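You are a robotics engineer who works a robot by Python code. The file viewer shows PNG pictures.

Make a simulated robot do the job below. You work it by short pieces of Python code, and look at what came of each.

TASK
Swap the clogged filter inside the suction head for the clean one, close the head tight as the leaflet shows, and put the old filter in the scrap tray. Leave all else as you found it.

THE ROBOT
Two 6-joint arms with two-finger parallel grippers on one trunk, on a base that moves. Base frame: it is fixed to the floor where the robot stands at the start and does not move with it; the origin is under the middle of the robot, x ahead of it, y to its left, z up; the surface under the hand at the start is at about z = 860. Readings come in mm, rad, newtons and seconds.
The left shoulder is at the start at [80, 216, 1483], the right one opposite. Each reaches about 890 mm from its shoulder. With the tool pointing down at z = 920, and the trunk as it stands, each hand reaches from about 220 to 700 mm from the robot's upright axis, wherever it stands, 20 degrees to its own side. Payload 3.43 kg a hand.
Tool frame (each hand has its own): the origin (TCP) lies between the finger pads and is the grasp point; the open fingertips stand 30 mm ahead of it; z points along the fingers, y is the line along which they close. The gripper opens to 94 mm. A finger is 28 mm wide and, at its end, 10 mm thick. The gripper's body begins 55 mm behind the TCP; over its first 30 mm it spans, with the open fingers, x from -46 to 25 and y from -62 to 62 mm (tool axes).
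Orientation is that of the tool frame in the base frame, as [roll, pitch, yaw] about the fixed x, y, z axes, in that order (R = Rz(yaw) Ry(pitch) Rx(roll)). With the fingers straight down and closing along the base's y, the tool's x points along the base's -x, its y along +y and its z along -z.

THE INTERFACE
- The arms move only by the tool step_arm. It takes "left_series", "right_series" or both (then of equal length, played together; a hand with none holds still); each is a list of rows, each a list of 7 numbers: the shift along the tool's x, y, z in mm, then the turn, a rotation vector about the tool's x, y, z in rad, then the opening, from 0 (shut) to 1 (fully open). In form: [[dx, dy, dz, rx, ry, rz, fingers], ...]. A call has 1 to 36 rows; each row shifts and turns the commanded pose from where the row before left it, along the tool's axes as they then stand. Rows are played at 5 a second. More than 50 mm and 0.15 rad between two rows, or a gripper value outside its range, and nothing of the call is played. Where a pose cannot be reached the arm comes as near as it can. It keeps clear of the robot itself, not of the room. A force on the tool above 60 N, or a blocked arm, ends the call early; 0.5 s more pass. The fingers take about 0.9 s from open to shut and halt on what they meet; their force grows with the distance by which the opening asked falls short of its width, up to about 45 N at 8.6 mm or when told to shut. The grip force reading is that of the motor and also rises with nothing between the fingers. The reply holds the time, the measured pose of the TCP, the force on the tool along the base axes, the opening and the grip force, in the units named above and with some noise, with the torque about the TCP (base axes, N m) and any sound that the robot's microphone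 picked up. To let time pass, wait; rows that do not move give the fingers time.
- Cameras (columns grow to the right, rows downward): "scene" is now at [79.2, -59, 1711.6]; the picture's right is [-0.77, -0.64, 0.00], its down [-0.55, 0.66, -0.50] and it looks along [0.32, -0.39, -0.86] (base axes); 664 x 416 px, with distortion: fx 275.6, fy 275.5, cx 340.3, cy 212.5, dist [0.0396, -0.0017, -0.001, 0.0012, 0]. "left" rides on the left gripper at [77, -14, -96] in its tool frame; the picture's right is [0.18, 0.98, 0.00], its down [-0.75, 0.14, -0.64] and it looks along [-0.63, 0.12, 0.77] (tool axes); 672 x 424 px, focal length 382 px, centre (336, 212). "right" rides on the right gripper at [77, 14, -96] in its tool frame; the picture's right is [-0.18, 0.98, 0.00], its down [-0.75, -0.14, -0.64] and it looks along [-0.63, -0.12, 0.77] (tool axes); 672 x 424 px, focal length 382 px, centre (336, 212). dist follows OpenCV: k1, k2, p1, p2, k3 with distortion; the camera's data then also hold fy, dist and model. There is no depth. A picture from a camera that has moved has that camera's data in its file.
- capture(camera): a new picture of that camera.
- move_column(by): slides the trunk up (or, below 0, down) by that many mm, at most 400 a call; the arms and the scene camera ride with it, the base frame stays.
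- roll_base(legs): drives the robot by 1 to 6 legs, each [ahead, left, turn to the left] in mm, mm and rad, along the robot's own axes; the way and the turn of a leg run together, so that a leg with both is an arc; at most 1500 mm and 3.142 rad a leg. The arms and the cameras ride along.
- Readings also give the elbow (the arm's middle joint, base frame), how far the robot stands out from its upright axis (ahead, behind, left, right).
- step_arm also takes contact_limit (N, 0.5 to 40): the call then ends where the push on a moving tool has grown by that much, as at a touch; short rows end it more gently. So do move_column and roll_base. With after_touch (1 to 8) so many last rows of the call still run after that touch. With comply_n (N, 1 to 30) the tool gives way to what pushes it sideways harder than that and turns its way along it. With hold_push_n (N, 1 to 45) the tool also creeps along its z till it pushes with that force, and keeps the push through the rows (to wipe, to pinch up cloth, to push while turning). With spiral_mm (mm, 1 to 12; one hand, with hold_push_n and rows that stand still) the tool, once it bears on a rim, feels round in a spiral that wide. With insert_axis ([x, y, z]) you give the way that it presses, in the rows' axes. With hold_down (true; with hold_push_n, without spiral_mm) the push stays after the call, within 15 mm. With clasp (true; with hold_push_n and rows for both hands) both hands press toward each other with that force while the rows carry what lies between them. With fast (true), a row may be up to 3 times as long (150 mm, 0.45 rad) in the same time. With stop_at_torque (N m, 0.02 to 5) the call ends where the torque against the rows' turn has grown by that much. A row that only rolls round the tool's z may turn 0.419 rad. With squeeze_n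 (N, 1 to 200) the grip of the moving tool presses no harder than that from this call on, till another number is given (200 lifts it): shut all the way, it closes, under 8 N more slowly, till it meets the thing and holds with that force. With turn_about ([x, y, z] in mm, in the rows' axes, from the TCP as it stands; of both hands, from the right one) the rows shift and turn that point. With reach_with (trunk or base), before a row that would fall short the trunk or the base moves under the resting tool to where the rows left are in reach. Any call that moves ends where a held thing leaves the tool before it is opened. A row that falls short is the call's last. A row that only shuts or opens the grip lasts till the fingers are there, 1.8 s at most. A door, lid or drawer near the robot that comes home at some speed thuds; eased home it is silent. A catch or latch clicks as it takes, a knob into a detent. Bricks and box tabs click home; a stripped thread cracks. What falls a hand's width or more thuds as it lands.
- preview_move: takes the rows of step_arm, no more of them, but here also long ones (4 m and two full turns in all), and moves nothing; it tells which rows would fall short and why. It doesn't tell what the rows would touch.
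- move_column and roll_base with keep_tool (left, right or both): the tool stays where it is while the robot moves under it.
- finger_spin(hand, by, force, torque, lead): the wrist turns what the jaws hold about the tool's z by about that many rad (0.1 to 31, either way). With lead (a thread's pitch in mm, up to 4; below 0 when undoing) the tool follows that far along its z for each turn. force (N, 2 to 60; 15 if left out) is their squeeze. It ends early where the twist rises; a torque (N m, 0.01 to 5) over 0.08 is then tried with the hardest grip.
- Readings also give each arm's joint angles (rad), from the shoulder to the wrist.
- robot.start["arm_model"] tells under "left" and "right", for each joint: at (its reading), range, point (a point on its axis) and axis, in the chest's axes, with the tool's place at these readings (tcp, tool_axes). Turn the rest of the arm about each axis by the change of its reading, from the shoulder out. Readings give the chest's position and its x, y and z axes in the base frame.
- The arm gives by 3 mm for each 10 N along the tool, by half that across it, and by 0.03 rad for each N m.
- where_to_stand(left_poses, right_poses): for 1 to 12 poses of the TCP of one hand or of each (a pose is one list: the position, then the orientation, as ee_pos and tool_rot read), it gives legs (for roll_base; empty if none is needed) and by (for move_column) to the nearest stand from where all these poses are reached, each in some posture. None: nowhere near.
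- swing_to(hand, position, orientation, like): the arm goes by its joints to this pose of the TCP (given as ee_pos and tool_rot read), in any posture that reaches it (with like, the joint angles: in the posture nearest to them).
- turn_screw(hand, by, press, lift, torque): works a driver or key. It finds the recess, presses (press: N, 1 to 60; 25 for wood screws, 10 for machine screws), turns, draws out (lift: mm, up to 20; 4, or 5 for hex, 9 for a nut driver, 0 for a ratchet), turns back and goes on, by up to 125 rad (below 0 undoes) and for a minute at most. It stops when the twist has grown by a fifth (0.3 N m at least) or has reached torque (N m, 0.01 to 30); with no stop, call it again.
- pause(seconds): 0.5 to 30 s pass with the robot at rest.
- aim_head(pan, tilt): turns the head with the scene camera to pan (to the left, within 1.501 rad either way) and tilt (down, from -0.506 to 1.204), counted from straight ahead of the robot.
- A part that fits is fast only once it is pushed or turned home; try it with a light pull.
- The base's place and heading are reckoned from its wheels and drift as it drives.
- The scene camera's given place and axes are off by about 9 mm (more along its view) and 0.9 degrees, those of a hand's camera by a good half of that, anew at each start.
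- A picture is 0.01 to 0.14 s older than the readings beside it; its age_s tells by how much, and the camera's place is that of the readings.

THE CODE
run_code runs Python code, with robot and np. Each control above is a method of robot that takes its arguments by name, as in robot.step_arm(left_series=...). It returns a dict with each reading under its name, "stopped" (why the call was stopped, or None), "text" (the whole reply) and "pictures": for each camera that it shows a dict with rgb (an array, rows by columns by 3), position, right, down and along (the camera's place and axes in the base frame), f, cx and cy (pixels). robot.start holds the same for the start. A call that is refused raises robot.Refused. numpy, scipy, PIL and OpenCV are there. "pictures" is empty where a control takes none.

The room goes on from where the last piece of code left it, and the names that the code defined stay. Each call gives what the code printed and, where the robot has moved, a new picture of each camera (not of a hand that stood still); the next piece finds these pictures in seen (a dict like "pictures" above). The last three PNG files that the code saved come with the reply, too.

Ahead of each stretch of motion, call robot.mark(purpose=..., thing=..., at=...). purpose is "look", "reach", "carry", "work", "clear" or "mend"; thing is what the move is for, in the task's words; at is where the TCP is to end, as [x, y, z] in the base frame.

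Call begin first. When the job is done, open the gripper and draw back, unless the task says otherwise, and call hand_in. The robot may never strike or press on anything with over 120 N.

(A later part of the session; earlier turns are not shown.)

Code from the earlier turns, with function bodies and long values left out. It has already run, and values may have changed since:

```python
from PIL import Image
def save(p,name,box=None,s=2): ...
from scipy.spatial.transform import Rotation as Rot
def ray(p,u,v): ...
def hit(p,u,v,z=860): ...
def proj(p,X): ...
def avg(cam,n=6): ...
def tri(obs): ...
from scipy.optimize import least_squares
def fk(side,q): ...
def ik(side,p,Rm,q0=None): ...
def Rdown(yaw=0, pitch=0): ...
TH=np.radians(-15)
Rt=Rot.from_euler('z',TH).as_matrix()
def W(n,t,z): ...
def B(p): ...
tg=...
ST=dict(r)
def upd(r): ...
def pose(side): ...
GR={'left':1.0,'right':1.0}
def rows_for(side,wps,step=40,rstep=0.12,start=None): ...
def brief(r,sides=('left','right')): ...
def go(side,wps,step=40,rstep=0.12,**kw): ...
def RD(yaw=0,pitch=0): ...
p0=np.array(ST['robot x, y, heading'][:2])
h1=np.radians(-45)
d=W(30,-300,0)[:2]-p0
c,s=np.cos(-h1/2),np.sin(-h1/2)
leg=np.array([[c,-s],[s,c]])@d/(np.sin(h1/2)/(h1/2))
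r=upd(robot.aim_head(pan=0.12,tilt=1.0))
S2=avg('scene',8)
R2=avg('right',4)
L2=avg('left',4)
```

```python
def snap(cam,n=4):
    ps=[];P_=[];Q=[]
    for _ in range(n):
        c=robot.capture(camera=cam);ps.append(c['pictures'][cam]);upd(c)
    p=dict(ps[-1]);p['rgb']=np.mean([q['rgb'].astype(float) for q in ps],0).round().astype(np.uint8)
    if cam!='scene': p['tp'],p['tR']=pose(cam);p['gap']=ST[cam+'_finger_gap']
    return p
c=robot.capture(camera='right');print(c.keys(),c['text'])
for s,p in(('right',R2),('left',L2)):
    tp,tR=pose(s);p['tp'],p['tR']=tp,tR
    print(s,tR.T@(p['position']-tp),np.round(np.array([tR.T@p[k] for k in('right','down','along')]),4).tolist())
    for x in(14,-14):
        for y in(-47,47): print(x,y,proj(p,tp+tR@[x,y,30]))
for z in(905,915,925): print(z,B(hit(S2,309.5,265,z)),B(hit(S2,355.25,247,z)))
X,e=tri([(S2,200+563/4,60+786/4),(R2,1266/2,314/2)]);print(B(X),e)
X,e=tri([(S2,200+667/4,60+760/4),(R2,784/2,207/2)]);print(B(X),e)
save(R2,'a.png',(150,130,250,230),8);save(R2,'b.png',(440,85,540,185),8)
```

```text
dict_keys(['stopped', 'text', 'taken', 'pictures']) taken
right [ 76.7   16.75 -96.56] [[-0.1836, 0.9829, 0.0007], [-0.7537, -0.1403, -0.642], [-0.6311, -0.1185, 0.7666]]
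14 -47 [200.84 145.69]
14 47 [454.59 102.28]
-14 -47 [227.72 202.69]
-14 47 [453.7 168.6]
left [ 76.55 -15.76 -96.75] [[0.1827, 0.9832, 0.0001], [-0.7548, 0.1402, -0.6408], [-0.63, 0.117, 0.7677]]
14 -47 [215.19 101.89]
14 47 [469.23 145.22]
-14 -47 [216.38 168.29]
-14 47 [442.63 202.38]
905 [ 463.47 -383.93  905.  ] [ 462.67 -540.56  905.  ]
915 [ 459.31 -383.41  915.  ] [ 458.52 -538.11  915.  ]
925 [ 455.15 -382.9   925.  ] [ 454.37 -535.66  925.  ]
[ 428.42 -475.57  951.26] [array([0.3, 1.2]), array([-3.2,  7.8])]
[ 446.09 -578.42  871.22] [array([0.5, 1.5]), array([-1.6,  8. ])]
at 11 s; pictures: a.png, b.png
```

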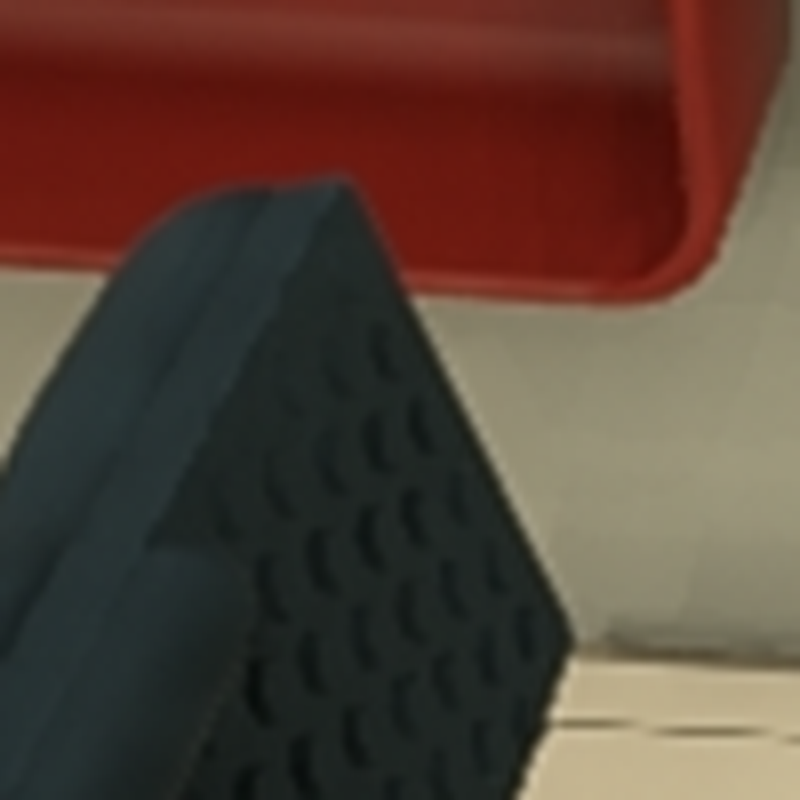

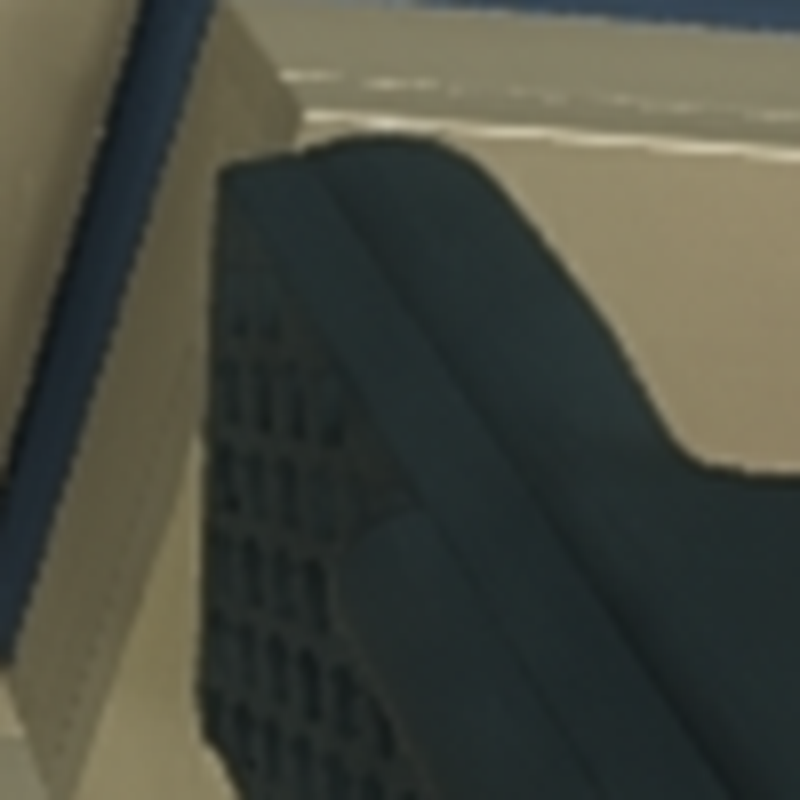

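```python
def crop(p,box,s,gamma=1.0,grid=10):
    im=Image.fromarray((255*(p['rgb']/255.)**gamma).astype(np.uint8)).crop(box)
    im=im.resize((int(im.width*s),int(im.height*s)),Image.BICUBIC)
    from PIL import ImageDraw
    d=ImageDraw.Draw(im)
    if grid:
        for u in range((box[0]//grid+1)*grid,box[2],grid):
            x=(u-box[0]+.5)*s;d.line([(x,0),(x,8)],fill=(255,255,0));d.text((x+2,8),str(u),fill=(255,255,0))
        for v in range((box[1]//grid+1)*grid,box[3],grid):
            y=(v-box[1]+.5)*s;d.line([(0,y),(8,y)],fill=(255,255,0));d.text((10,y-4),str(v),fill=(255,255,0))
    return im
crop(L2,(150,105,250,205),8,.6).save('a.png');crop(L2,(400,145,500,245),8,.6).save('b.png')
```

```text
at 11 s; pictures: a.png, b.png
```

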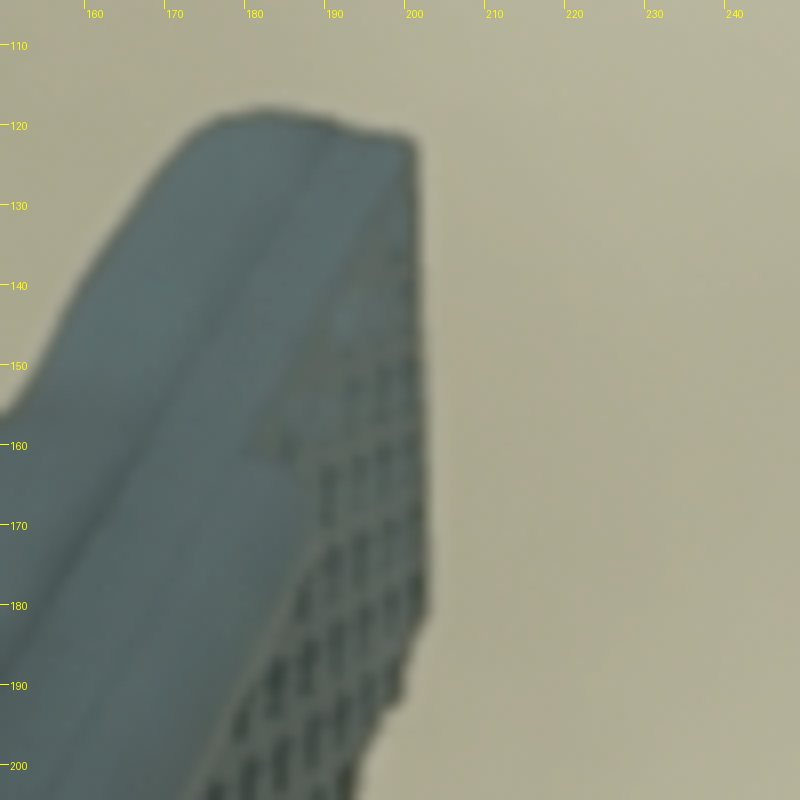

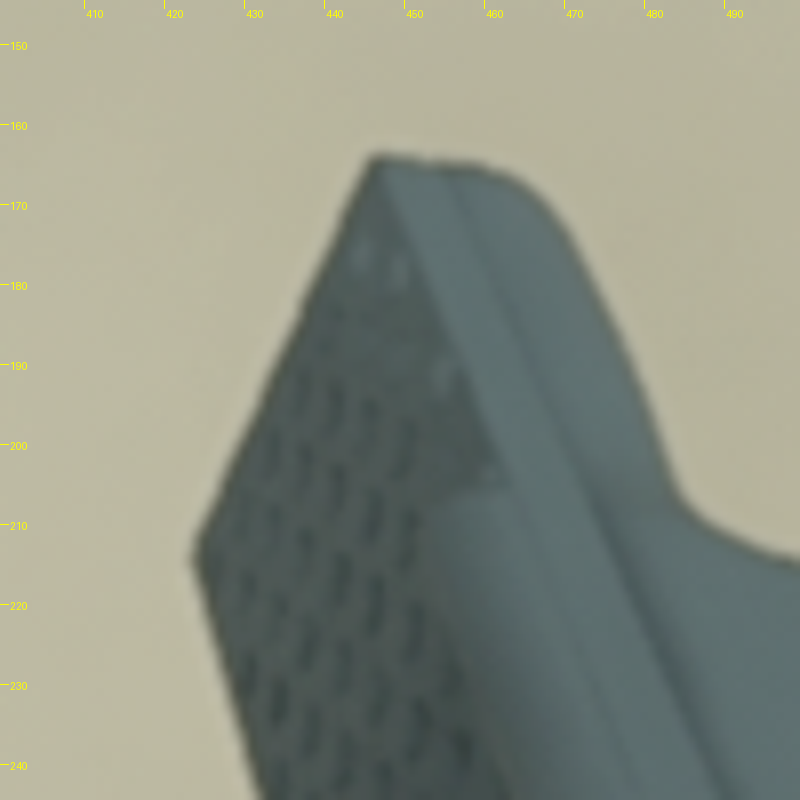

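```python
TIP={'right':[((14,-47,30),(192.8,151.4)),((-14,-47,30),(221.2,210.1)),((14,47,30),(467.0,106.0)),((-14,47,30),(465.0,176.4))],
     'left':[((14,-47,30),(201.7,121.5)),((-14,-47,30),(203.2,181.5)),((14,47,30),(446.0,163.5)),((-14,47,30),(423.3,213.5))]}
NOM={'right':(np.array([77,15.5,-96.5]),np.array([[-0.1836,0.9829,0.0],[-0.7537,-0.1403,-0.642],[-0.6311,-0.1185,0.7666]])),
     'left':(np.array([77,-15.5,-96.5]),np.array([[0.1836,0.9829,0.0],[-0.7537,0.1403,-0.642],[-0.6311,0.1185,0.7666]]))}
for s in NOM:
    U,_,V=np.linalg.svd(NOM[s][1]);NOM[s]=(NOM[s][0],U@V)
def camT(s,x):
    return NOM[s][0]+x[:3],Rot.from_rotvec(x[3:6]).as_matrix()@NOM[s][1]
def pj_tool(s,x,X):
    c,M=camT(s,x);v=M@(np.array(X,float)-c);f=381.6*(1+(x[6] if len(x)>6 else 0))
    return np.array([335.5+f*v[0]/v[2],211.5+f*v[1]/v[2]])
CAL={}
for s in TIP:
    f=lambda x:np.r_[np.concatenate([(pj_tool(s,x,X)-uv)/.7 for X,uv in TIP[s]]),x[:3]/5,x[3:6]/.009]
    o=least_squares(f,np.zeros(6));CAL[s]=o.x
    print(s,o.x[:3],np.degrees(o.x[3:]),o.fun[:8]*.7)
```

```text
right [-3.34 -0.12 10.65] [0.15 0.03 0.32] [-0.26 -0.64  0.74  0.85  0.26 -0.2  -0.7   0.08]
left [ 9.79  3.93 -0.51] [ 0.44 -0.24  0.23] [-0.15 -0.62  0.67  0.77  0.28 -1.37 -0.79  1.41]
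at 11 s; pictures: none, as the robot has not moved
```

```python
robot.mark(purpose="reach",thing="right thumb nut",at=list(W(452,-532,950)))
r=go('right',[(W(445,-520,1005),RD(0))],step=30)
R3=snap('right');S3=snap('scene',8)
save(R3,'a.png',None,2);crop(S3,(300,110,440,245),8,grid=0).save('b.png')
```

```text
t 12.5 stopped: None
right bench [ 447.46 -517.01 1003.1 ] rot [-3.141, -0.004, 2.879] F [-0.4, -1.2, 0.2] T [0.02, -0.03, 0.05] gap 93.9 gf 0.1
  > right joints allow a turn about the tool's z of: [2.967, -2.967]
at 12 s; pictures: scene, right, a.png, b.png
```

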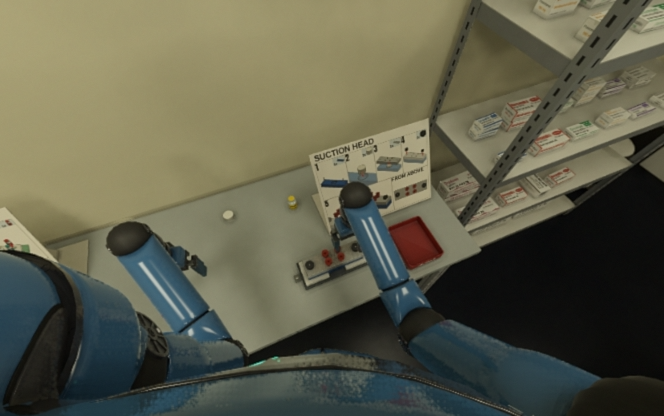

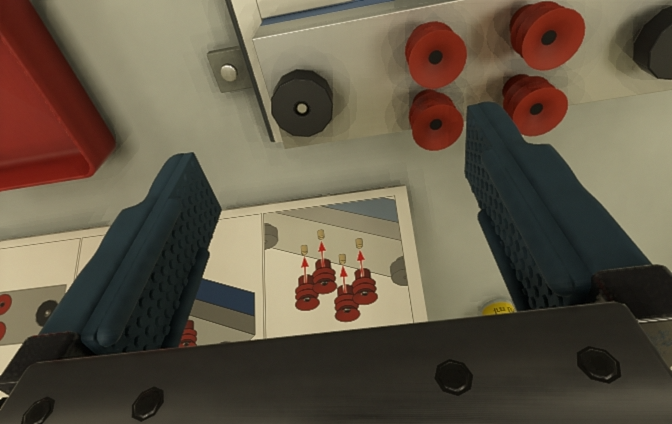

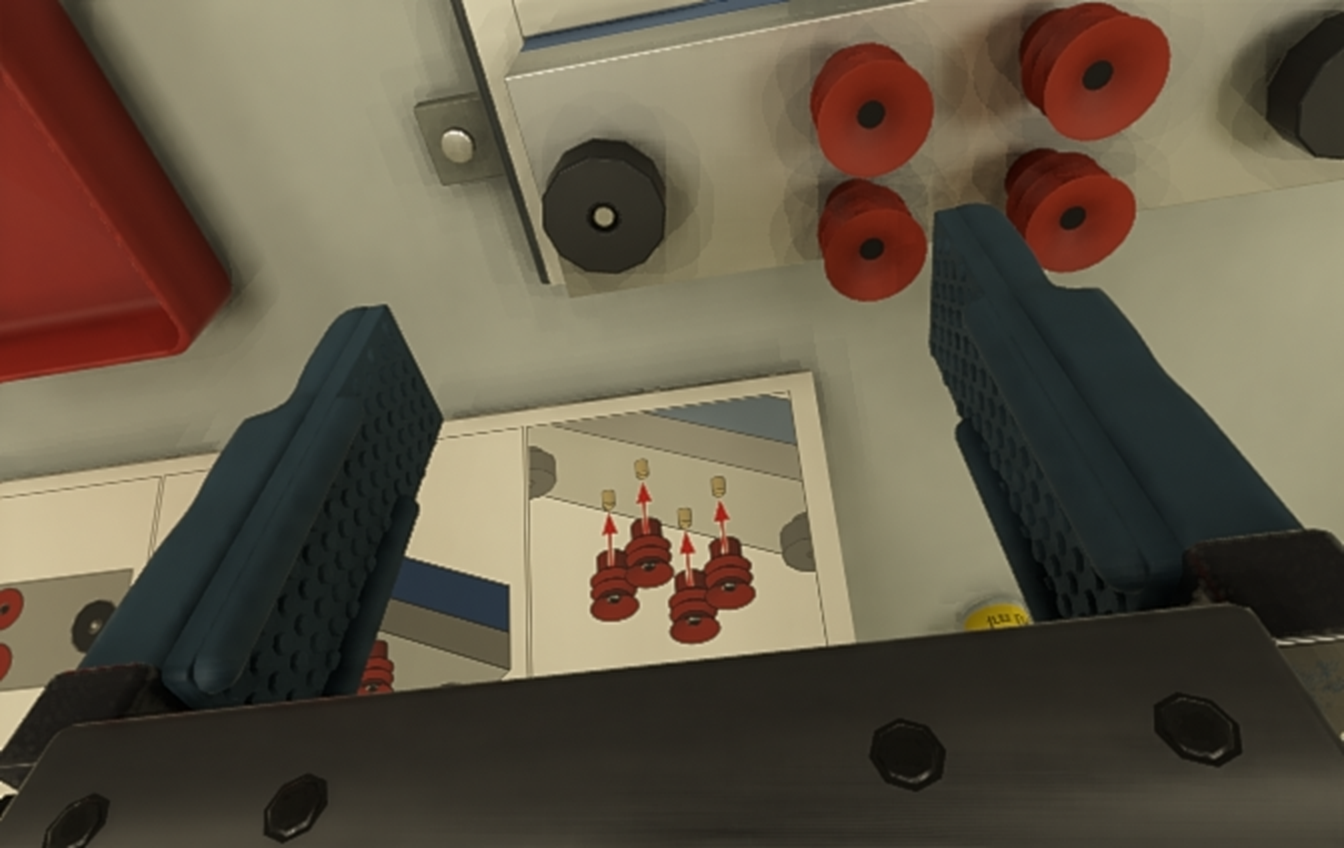

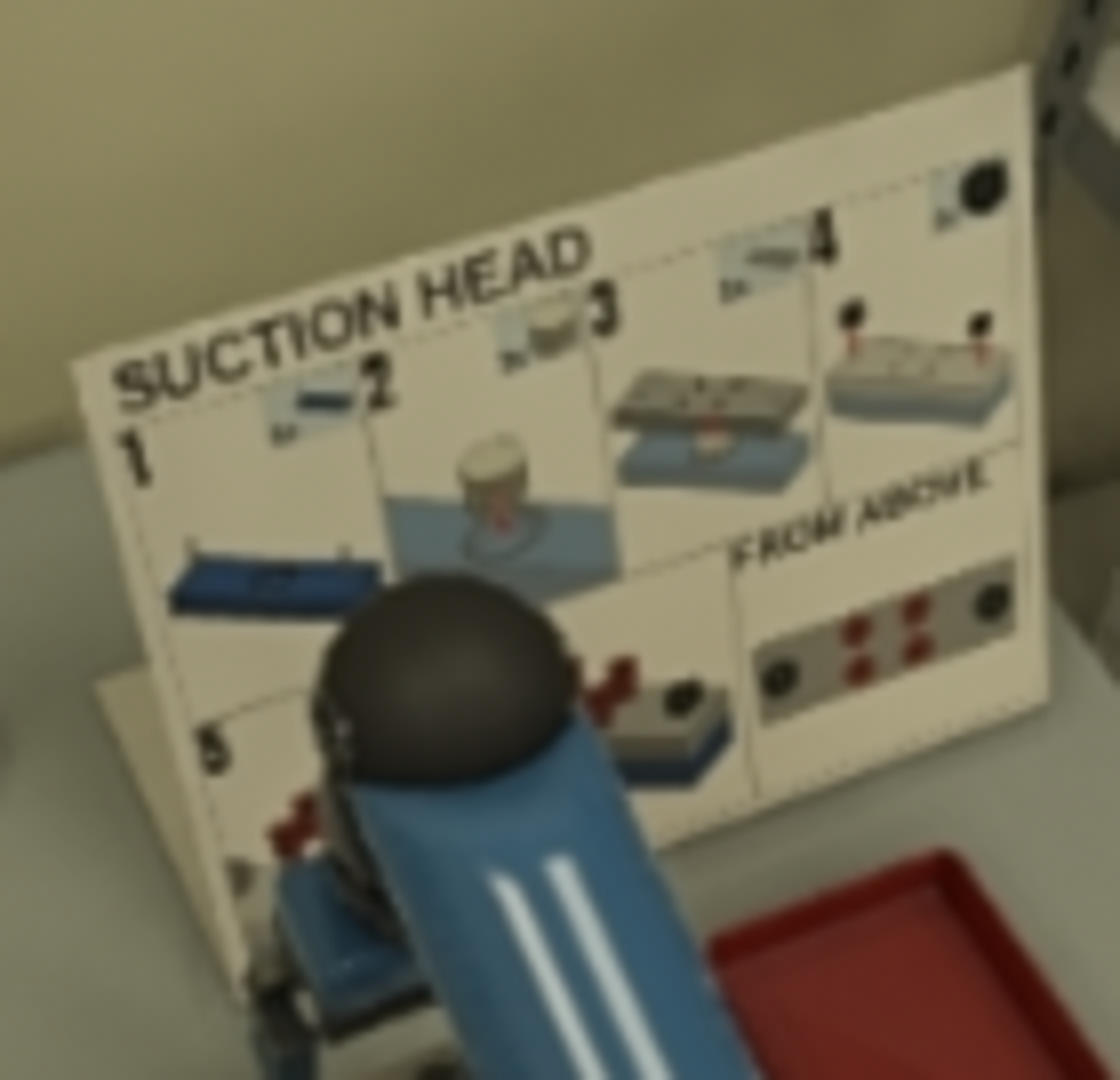

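```python
p=R3;tp,tR=p['tp'],p['tR']
print(tR.T@(p['position']-tp),np.round(np.array([tR.T@p[k] for k in('right','down','along')]),4).tolist())
print(r['text'])
def blob(p,u,v,rad=7,dark=True,ch=0):
    a=p['rgb'][:,:,ch].astype(float)
    for _ in range(4):
        u0,v0=int(round(u)),int(round(v));w=a[v0-rad:v0+rad+1,u0-rad:u0+rad+1]
        yy,xx=np.mgrid[v0-rad:v0+rad+1,u0-rad:u0+rad+1];m=np.hypot(xx-u,yy-v)<=rad
        lo,hi=np.percentile(w[m],5),np.percentile(w[m],95)
        x=np.clip((w-lo)/(hi-lo),0,1);x=1-x if dark else x
        x=np.clip((x-.4)/.3,0,1)*m
        u,v=(x*xx).sum()/x.sum(),(x*yy).sum()/x.sum()
    return round(u,2),round(v,2)
for uv in[(435.5,57),(436,124),(549,37),(536,109)]: print(blob(R3,*uv,rad=11))
print(blob(R3,301.5,108,rad=7,dark=False),blob(R3,229,72.5,rad=11,dark=False))
print(blob(R2,633,157,rad=10),blob(R2,392,103.5,rad=10,dark=False))
crop(R3,(250,50,350,150),8,.6).save('a.png')
crop(R2,(330,210,500,335),6).save('b.png');crop(R3,(250,175,440,335),6).save('c.png')
```

```text
[ 76.61  14.25 -97.  ] [[-0.1823, 0.9832, -0.0012], [-0.7523, -0.1402, -0.6437], [-0.633, -0.1165, 0.7652]]
clock: 12.5
left_ee_pos: [504.5, -178.0, 1011.1]
left_tool_rot: [-3.137, 0.004, 2.698]
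left_ft_force: [-0.3, 0.3, 0.1]
left_wrist_torque: [-0.02, 0.02, -0.01]
left_finger_gap: 94.0
left_gripper_force: 0.1
left_joint angles: [0.846, 0.01, 0.0, 1.979, 0.003, -1.988, -0.499]
left_elbow: [198.7, -197.6, 1118.4]
right_ee_pos: [298.4, -615.2, 1003.1]
right_tool_rot: [-3.141, -0.004, 2.879]
right_ft_force: [-0.4, -1.2, 0.2]
right_wrist_torque: [0.02, -0.03, 0.05]
right_finger_gap: 93.9
right_gripper_force: 0.1
right_joint angles: [-0.538, 0.312, 0.0, 1.562, 0.0, -1.878, 0.009]
right_elbow: [-8.1, -538.0, 1149.0]
right joints allow a turn about the tool's z of: [2.967, -2.967]
trunk travel left (down, up): [-814.0, 26.0]
robot x, y, heading: [-48.6, -290.8, -0.792]
stands out: [528.0, 400.0, 538.0, 374.0]
chest position: [-48.9, -291.6, 1483.0]
chest axes: [[0.7038, -0.7104, -0.0002], [0.7104, 0.7038, -0.0006], [0.0006, 0.0003, 1.0]]
head pan, tilt: [0.12, 1.0]
(np.float64(435.18), np.float64(56.67))
(np.float64(435.39), np.float64(123.99))
(np.float64(548.44), np.float64(37.09))
(np.float64(535.98), np.float64(108.5))
(np.float64(301.56), np.float64(107.85)) (np.float64(227.5), np.float64(71.51))
(np.float64(632.82), np.float64(156.44)) (np.float64(391.57), np.float64(103.62))
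at 12 s; pictures: a.png, b.png, c.png
```

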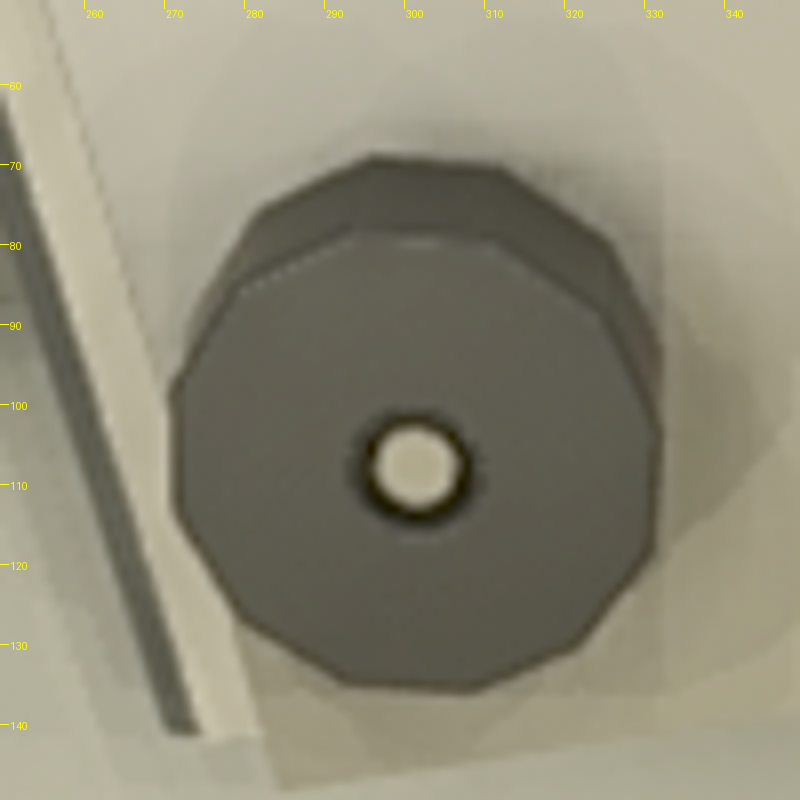

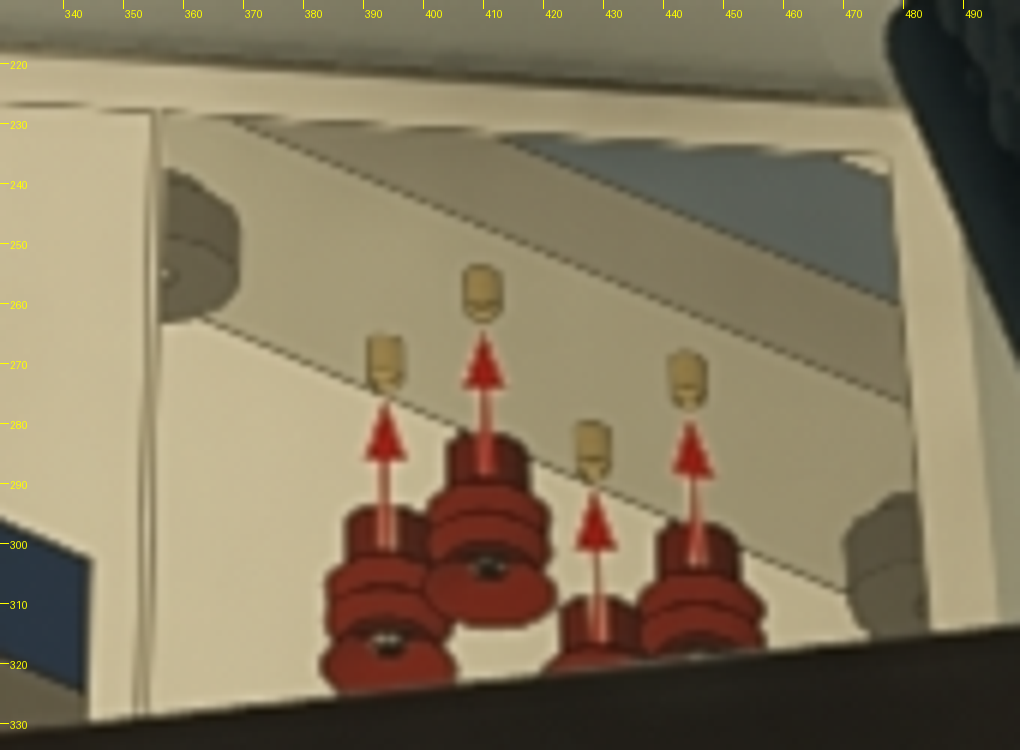

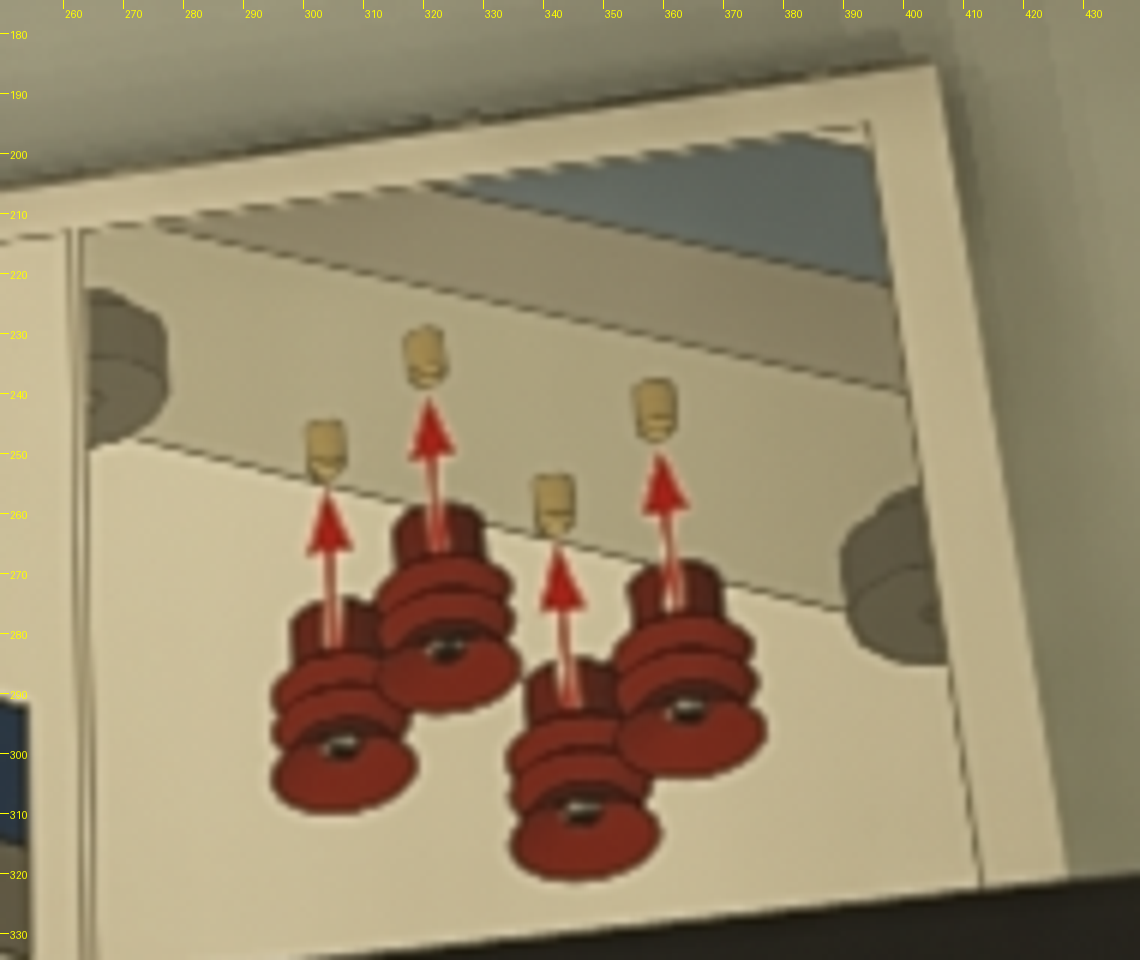

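```python
for _ in range(3):
    p=robot.capture(camera='right')['pictures']['right'];print(p['position'],p['along'].tolist())
print(seen['right']['position'],seen['right']['along'].tolist(), r['pictures'].keys())
for k,p in r['pictures'].items(): print(k,p['position'],p['along'].tolist())
print(R2['position'],R2['tp'],R2['along'].tolist())
```

```text
[ 228.5 -581.6 1100.4] [0.578, -0.2765, -0.7677]
[ 228.5 -581.6 1100.4] [0.578, -0.2765, -0.7677]
[ 228.5 -581.6 1100.4] [0.578, -0.2765, -0.7677]
[ 228.5 -581.6 1100.4] [0.578, -0.2765, -0.7677] dict_keys([])
[ 167.5 -688.2 1104.8] [ 243.8 -705.4 1008. ] [0.628, -0.1222, -0.7686]
at 12 s; pictures: none, as the robot has not moved
```

```python
def corr(p,s,x=None):
    """picture with mount correction applied (x in tool axes)"""
    x=CAL[s] if x is None else x
    Mw=np.array([p['right'],p['down'],p['along']],float);U,_,V=np.linalg.svd(Mw);Mw=U@V
    tR=Mw.T@NOM[s][1]
    q=dict(p);q['position']=np.array(p['position'])+tR@x[:3]
    M=Rot.from_rotvec(x[3:6]).as_matrix()@Mw
    q['right'],q['down'],q['along']=M;q['cx']=335.5;q['cy']=211.5
    return q
def corrT(p,s,x=None):
    """the same, but hung on the tool readings"""
    x=CAL[s] if x is None else x
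    c,M=camT(s,x);q=dict(p);q['position']=p['tp']+p['tR']@c
    q['right'],q['down'],q['along']=M@p['tR'].T;q['cx']=335.5;q['cy']=211.5
    return q
OBS={'cup1':[(R2,632.82,156.44),(R3,435.18,56.67)],'bolt':[(R2,391.57,103.62),(R3,228.3,72.4)],
'n1':[(R2,393.5,269.7),(R3,303.7,249.2)],'n2':[(R2,409.8,257.8),(R3,320.3,233.7)],'n3':[(R2,428.1,284.2),(R3,341.7,258.2)],'n4':[(R2,444,272.3),(R3,358.5,242.7)],
'cup2':[(R2,603,201),(R3,435.39,123.99)],'corner':[(R2,477.3,99.3),(R3,253.5,39)],'leafc':[(R2,478,235.5),(R3,394.3,194.7)]}
for cf in(corr,corrT):
  for x in(np.zeros(6),CAL['right']):
    print(cf.__name__,x)
    for k,o in OBS.items():
        X,e=tri([(cf(p,'right',x),u,v) for p,u,v in o]);print('  ',k,B(X),e)
```

```text
corr [0. 0. 0. 0. 0. 0.]
   cup1 [ 426.   -473.55  948.31] [array([-0.3,  0.4]), array([ 0.1, -0.6])]
   bolt [ 438.94 -579.18  876.44] [array([-0.1,  0.2]), array([-0. , -0.3])]
   n1 [ 560.02 -561.08  906.89] [array([-0.1,  0.5]), array([ 0. , -0.6])]
   n2 [ 554.93 -548.06  898.37] [array([-0.1,  0.6]), array([ 0. , -0.7])]
   n3 [ 565.21 -534.36  915.41] [array([-0.1,  0.6]), array([ 0. , -0.7])]
   n4 [ 560.41 -521.35  906.98] [array([-0.1,  0.8]), array([ 0. , -0.9])]
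   cup2 [ 453.71 -474.01  948.83] [array([-0.8,  1.9]), array([ 0.2, -2.5])]
   corner [ 412.48 -546.54  925.31] [array([-0.1,  0.1]), array([-0. , -0.1])]
   leafc [ 544.2  -491.45  879.68] [array([-0.1,  0.3]), array([ 0. , -0.4])]
corr [-3.34 -0.12 10.65  0.    0.    0.01]
   cup1 [ 428.8  -474.24  938.6 ] [array([-0.7,  1.1]), array([ 0.2, -1.5])]
   bolt [ 442.17 -579.34  867.88] [array([-0.3,  0.8]), array([-0. , -0.9])]
   n1 [ 562.09 -560.74  898.38] [array([-0.2,  0.9]), array([ 0. , -0.9])]
   n2 [ 556.98 -547.89  889.88] [array([-0.2,  1. ]), array([ 0. , -1.1])]
   n3 [ 567.05 -534.19  906.79] [array([-0.1,  0.9]), array([ 0., -1.])]
   n4 [ 562.23 -521.35  898.38] [array([-0.2,  1.1]), array([ 0. , -1.2])]
   cup2 [ 456.24 -474.63  939.31] [array([-1.1,  2.5]), array([ 0.3, -3.3])]
   corner [ 415.7  -546.87  916.07] [array([-0.4,  0.8]), array([-0., -1.])]
   leafc [ 546.09 -491.9   871.19] [array([-0.2,  0.6]), array([ 0. , -0.7])]
corrT [0. 0. 0. 0. 0. 0.]
   cup1 [ 426.74 -472.28  945.63] [array([ 0.6, -0.9]), array([-0.2,  1.3])]
   bolt [ 439.65 -579.59  872.83] [array([ 0.3, -1. ]), array([0. , 1.2])]
   n1 [ 562.58 -561.33  903.53] [array([ 0.1, -0.5]), array([-0. ,  0.5])]
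   n2 [ 557.41 -548.12  894.88] [array([ 0.1, -0.4]), array([-0. ,  0.4])]
   n3 [ 567.98 -534.2   912.07] [array([ 0.1, -0.4]), array([-0. ,  0.4])]
   n4 [ 563.08 -520.99  903.52] [array([ 0. , -0.2]), array([-0. ,  0.2])]
   cup2 [ 454.94 -472.72  945.99] [array([-0.3,  0.6]), array([ 0.1, -0.8])]
   corner [ 412.95 -546.4   922.23] [array([ 0.6, -1.4]), array([0. , 1.7])]
   leafc [ 546.48 -490.66  875.99] [array([ 0.2, -0.6]), array([-0. ,  0.7])]
corrT [-3.34 -0.12 10.65  0.    0.    0.01]
   cup1 [ 429.51 -472.99  935.93] [array([ 0.2, -0.3]), array([-0.1,  0.4])]
   bolt [ 442.87 -579.76  864.3 ] [array([ 0.2, -0.5]), array([0. , 0.6])]
   n1 [ 564.62 -560.99  895.04] [array([ 0. , -0.1]), array([-0. ,  0.1])]
   n2 [ 559.44 -547.95  886.42] [array([ 0., -0.]), array([-0.,  0.])]
   n3 [ 569.79 -534.04  903.47] [array([ 0. , -0.1]), array([-0. ,  0.1])]
   n4 [ 564.88 -521.    894.94] [array([-0. ,  0.1]), array([ 0. , -0.1])]
   cup2 [ 457.45 -473.36  936.48] [array([-0.5,  1.2]), array([ 0.2, -1.6])]
   corner [ 416.16 -546.75  913.02] [array([ 0.3, -0.7]), array([0. , 0.9])]
   leafc [ 548.34 -491.13  867.51] [array([ 0.1, -0.3]), array([-0. ,  0.4])]
at 12 s; pictures: none, as the robot has not moved
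```

```python
for cf in(corr,corrT):
    q=cf(R3,'right')
    print(cf.__name__)
    for z in(922,926,930):
        c=hit(q,301.4,107.3,z)
        vs=[(294,78.3),(311,79.3),(324.7,88.5),(331.7,103.5),(331,118.5),(322,130.5),(308.5,136),(293,135),(279.5,127),(271.3,113.5),(270.8,98.5),(279,85.8)]
        pts=np.array([hit(q,*v,z) for v in vs]);cc=pts.mean(0)
        print(z,B(c),B(cc),np.linalg.norm(pts-cc,axis=1).mean()*2, 'angles',np.degrees(np.arctan2(*(np.array([B(a-cc) for a in pts]).T[[1,0]])))%30)
        a=hit(q,311,79.3,z)
        for h in(8,10,12,14): print('   ',h,proj(q,a-[0,0,h]))
    zc=914.5
    print('cover',[B(hit(q,*uv,zc)) for uv in[(253.5,39),(284,148),(460,0),(672,90.5),(400,130.5)]])
    print('cups',[B(hit(q,*uv,937.5)) for uv in[(435.18,56.67),(435.39,123.99),(548.44,37.09),(535.98,108.5)]])
```

```text
corr
922 [ 447.63 -532.96  922.  ] [ 448.28 -533.11  922.  ] 29.2451751950247 angles [29.45 29.67  0.91 29.92 29.88 29.33  0.21  0.02  0.04 29.43 29.98  0.57]
    8 [311.93  72.75]
    10 [312.15  71.18]
    12 [312.36  69.64]
    14 [312.58  68.12]
926 [ 445.89 -532.24  926.  ] [ 446.53 -532.39  926.  ] 28.547819033026276 angles [29.45 29.67  0.91 29.92 29.88 29.33  0.21  0.02  0.04 29.43 29.98  0.57]
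    8 [311.95  72.59]
    10 [312.17  70.99]
    12 [312.4   69.41]
    14 [312.61  67.87]
930 [ 444.15 -531.52  930.  ] [ 444.77 -531.67  930.  ] 27.850462871027904 angles [29.45 29.67  0.91 29.92 29.88 29.33  0.21  0.02  0.04 29.43 29.98  0.57]
    8 [311.97  72.43]
    10 [312.2   70.79]
    12 [312.43  69.18]
    14 [312.65  67.6 ]
cover [array([ 416.48, -547.39,  914.5 ]), array([ 471.43, -548.7 ,  914.5 ]), array([ 417.05, -459.51,  914.5 ]), array([ 473.72, -360.2 ,  914.5 ]), array([ 471.99, -487.9 ,  914.5 ])]
cups [array([ 429.77, -474.13,  937.5 ]), array([ 458.78, -474.44,  937.5 ]), array([ 430.07, -432.2 ,  937.5 ]), array([ 459.04, -432.45,  937.5 ])]
corrT
922 [ 446.5  -531.89  922.  ] [ 447.15 -532.04  922.  ] 29.119719182615423 angles [29.39 29.58  0.82 29.87 29.85 29.31  0.16 29.94 29.96 29.39 29.97  0.55]
    8 [311.96  72.76]
    10 [312.19  71.2 ]
    12 [312.41  69.66]
    14 [312.63  68.15]
926 [ 444.77 -531.17  926.  ] [ 445.4  -531.31  926.  ] 28.42323828858854 angles [29.39 29.58  0.82 29.87 29.85 29.31  0.16 29.94 29.96 29.39 29.97  0.55]
    8 [311.98  72.61]
    10 [312.21  71.01]
    12 [312.44  69.44]
    14 [312.67  67.89]
930 [ 443.04 -530.44  930.  ] [ 443.66 -530.58  930.  ] 27.726757394561663 angles [29.39 29.58  0.82 29.87 29.85 29.31  0.16 29.94 29.96 29.39 29.97  0.55]
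    8 [312.    72.44]
    10 [312.24  70.81]
    12 [312.48  69.2 ]
    14 [312.71  67.62]
cover [array([ 415.46, -546.26,  914.5 ]), array([ 470.16, -547.6 ,  914.5 ]), array([ 416.12, -458.69,  914.5 ]), array([ 472.57, -360.02,  914.5 ]), array([ 470.77, -487.06,  914.5 ])]
cups [array([ 428.79, -473.26,  937.5 ]), array([ 457.64, -473.62,  937.5 ]), array([ 429.13, -431.54,  937.5 ]), array([ 457.92, -431.85,  937.5 ])]
at 12 s; pictures: none, as the robot has not moved
```

```python
robot.mark(purpose="reach",thing="right thumb nut",at=list(W(444,-531,948)))
r=go('right',[(W(444,-531,976),RD(-15),42/94)],step=10,rstep=.07)
R4=snap('right')
p=R4;print(p['tR'].T@(p['position']-p['tp']))
save(R4,'a.png',None,2)
```

```text
t 13.8 stopped: None
right bench [ 439.67 -532.76  979.4 ] rot [-3.14, 0.001, 2.619] F [-0.2, 0.3, -0.4] T [-0.03, 0.0, 0.02] gap 41.4 gf 0.0
  > right joints allow a turn about the tool's z of: [2.618, -3.142]
[ 76.96  16.62 -95.4 ]
at 14 s; pictures: scene, right, a.png
```

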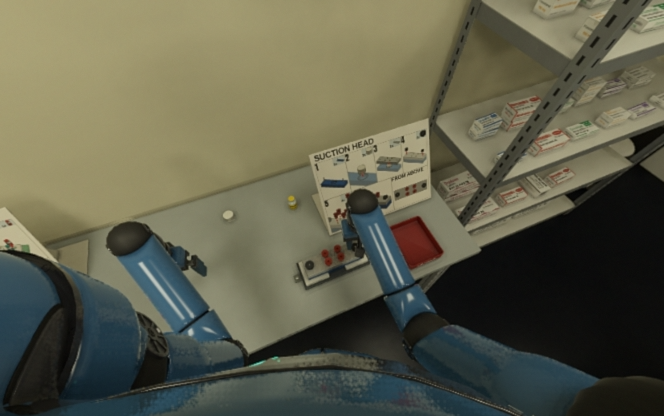

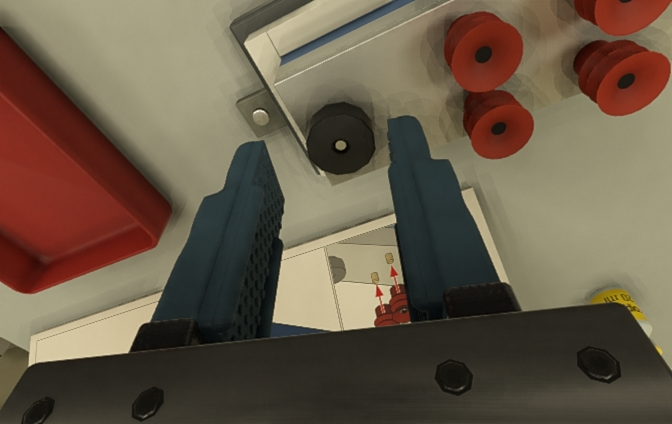

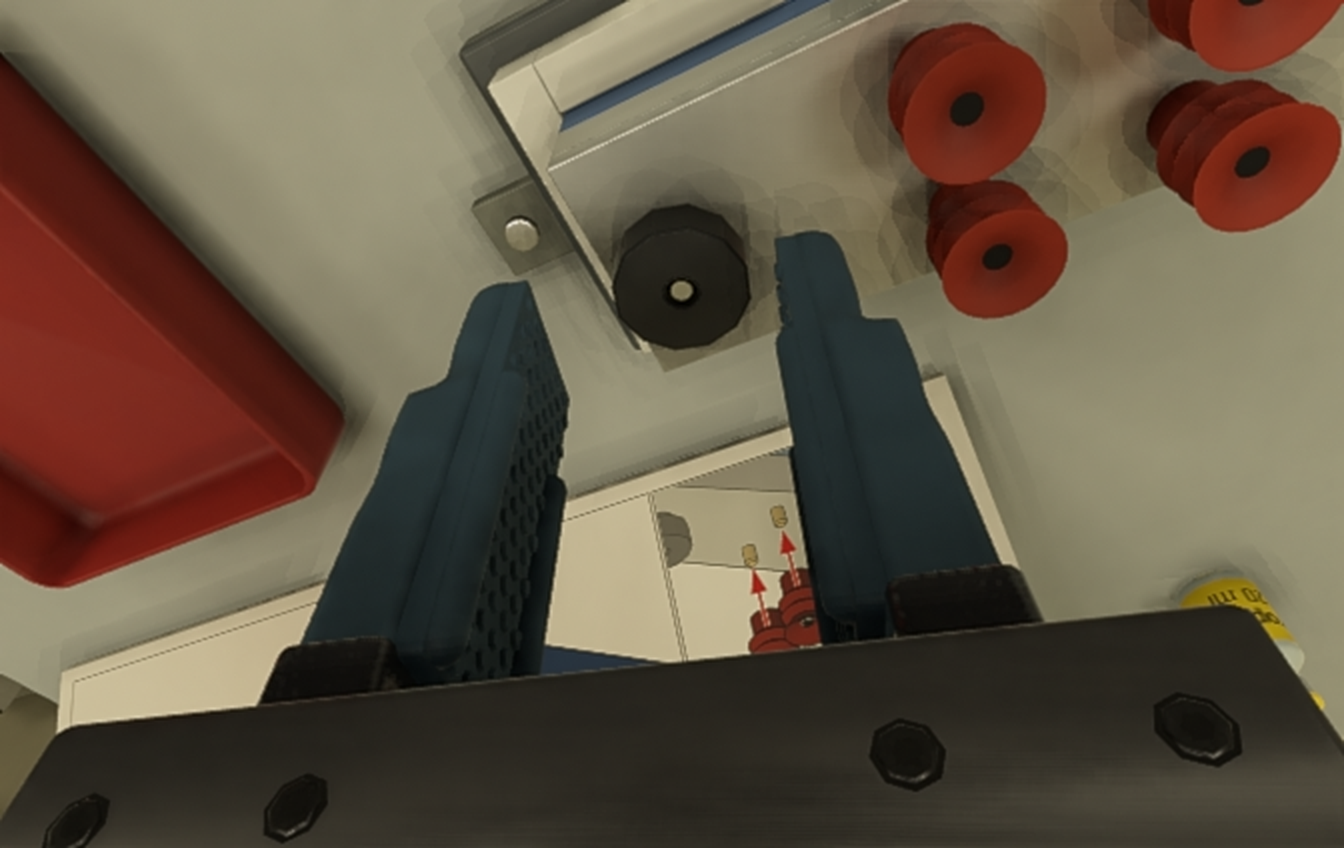

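```python
r=upd(robot.pause(seconds=0.5));brief(r,('right',));print(ST['chest position'],ST['right_joint angles'])
p=snap('right');print(p['tR'].T@(p['position']-p['tp']),p['position'],R4['position'], np.abs(p['rgb'].astype(float)-R4['rgb']).mean())
print(blob(R4,340.5,145,rad=7,dark=False),blob(p,340.5,145,rad=7,dark=False))
def fkw(side):
    a,b,_=fk(side,ST[side+'_joint angles']);C=np.array(ST['chest axes']).T
    return np.array(ST['chest position'])+C@a
print(B(fkw('right')))
R4=p
```

```text
t 14.3 stopped: None
right bench [ 439.81 -532.51  979.4 ] rot [-3.139, 0.001, 2.621] F [0.0, -0.3, 0.3] T [0.01, -0.03, -0.02] gap 41.4 gf 0.1
[-49.4, -292.1, 1483.0] [-0.506, 0.278, 0.0, 1.532, -0.002, -1.808, 0.236]
[ 76.93  16.68 -95.32] [ 228.6 -575.2 1074.6] [ 228.4 -575.4 1074.7] 2.378389160302486
(np.float64(340.31), np.float64(144.84)) (np.float64(340.01), np.float64(144.54))
[ 440.83 -531.77  979.18]
at 14 s; pictures: scene
```

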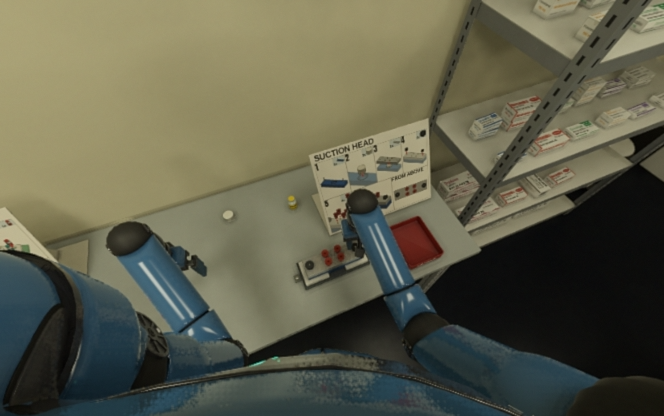

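```python
print([blob(R4,*uv,rad=11) for uv in[(483,54),(498,128),(626,80.5)]],blob(R4,260.5,117,rad=11,dark=False))
crop(R4,(235,60,400,200),7,.6).save('a.png');crop(R4,(320,170,490,320),6).save('b.png')
crop(R3,(195,20,300,160),7,.8).save('c.png')
```

```text
[(np.float64(483.13), np.float64(53.87)), (np.float64(498.33), np.float64(128.0)), (np.float64(626.08), np.float64(80.75))] (np.float64(259.33), np.float64(116.02))
at 14 s; pictures: a.png, b.png, c.png
```

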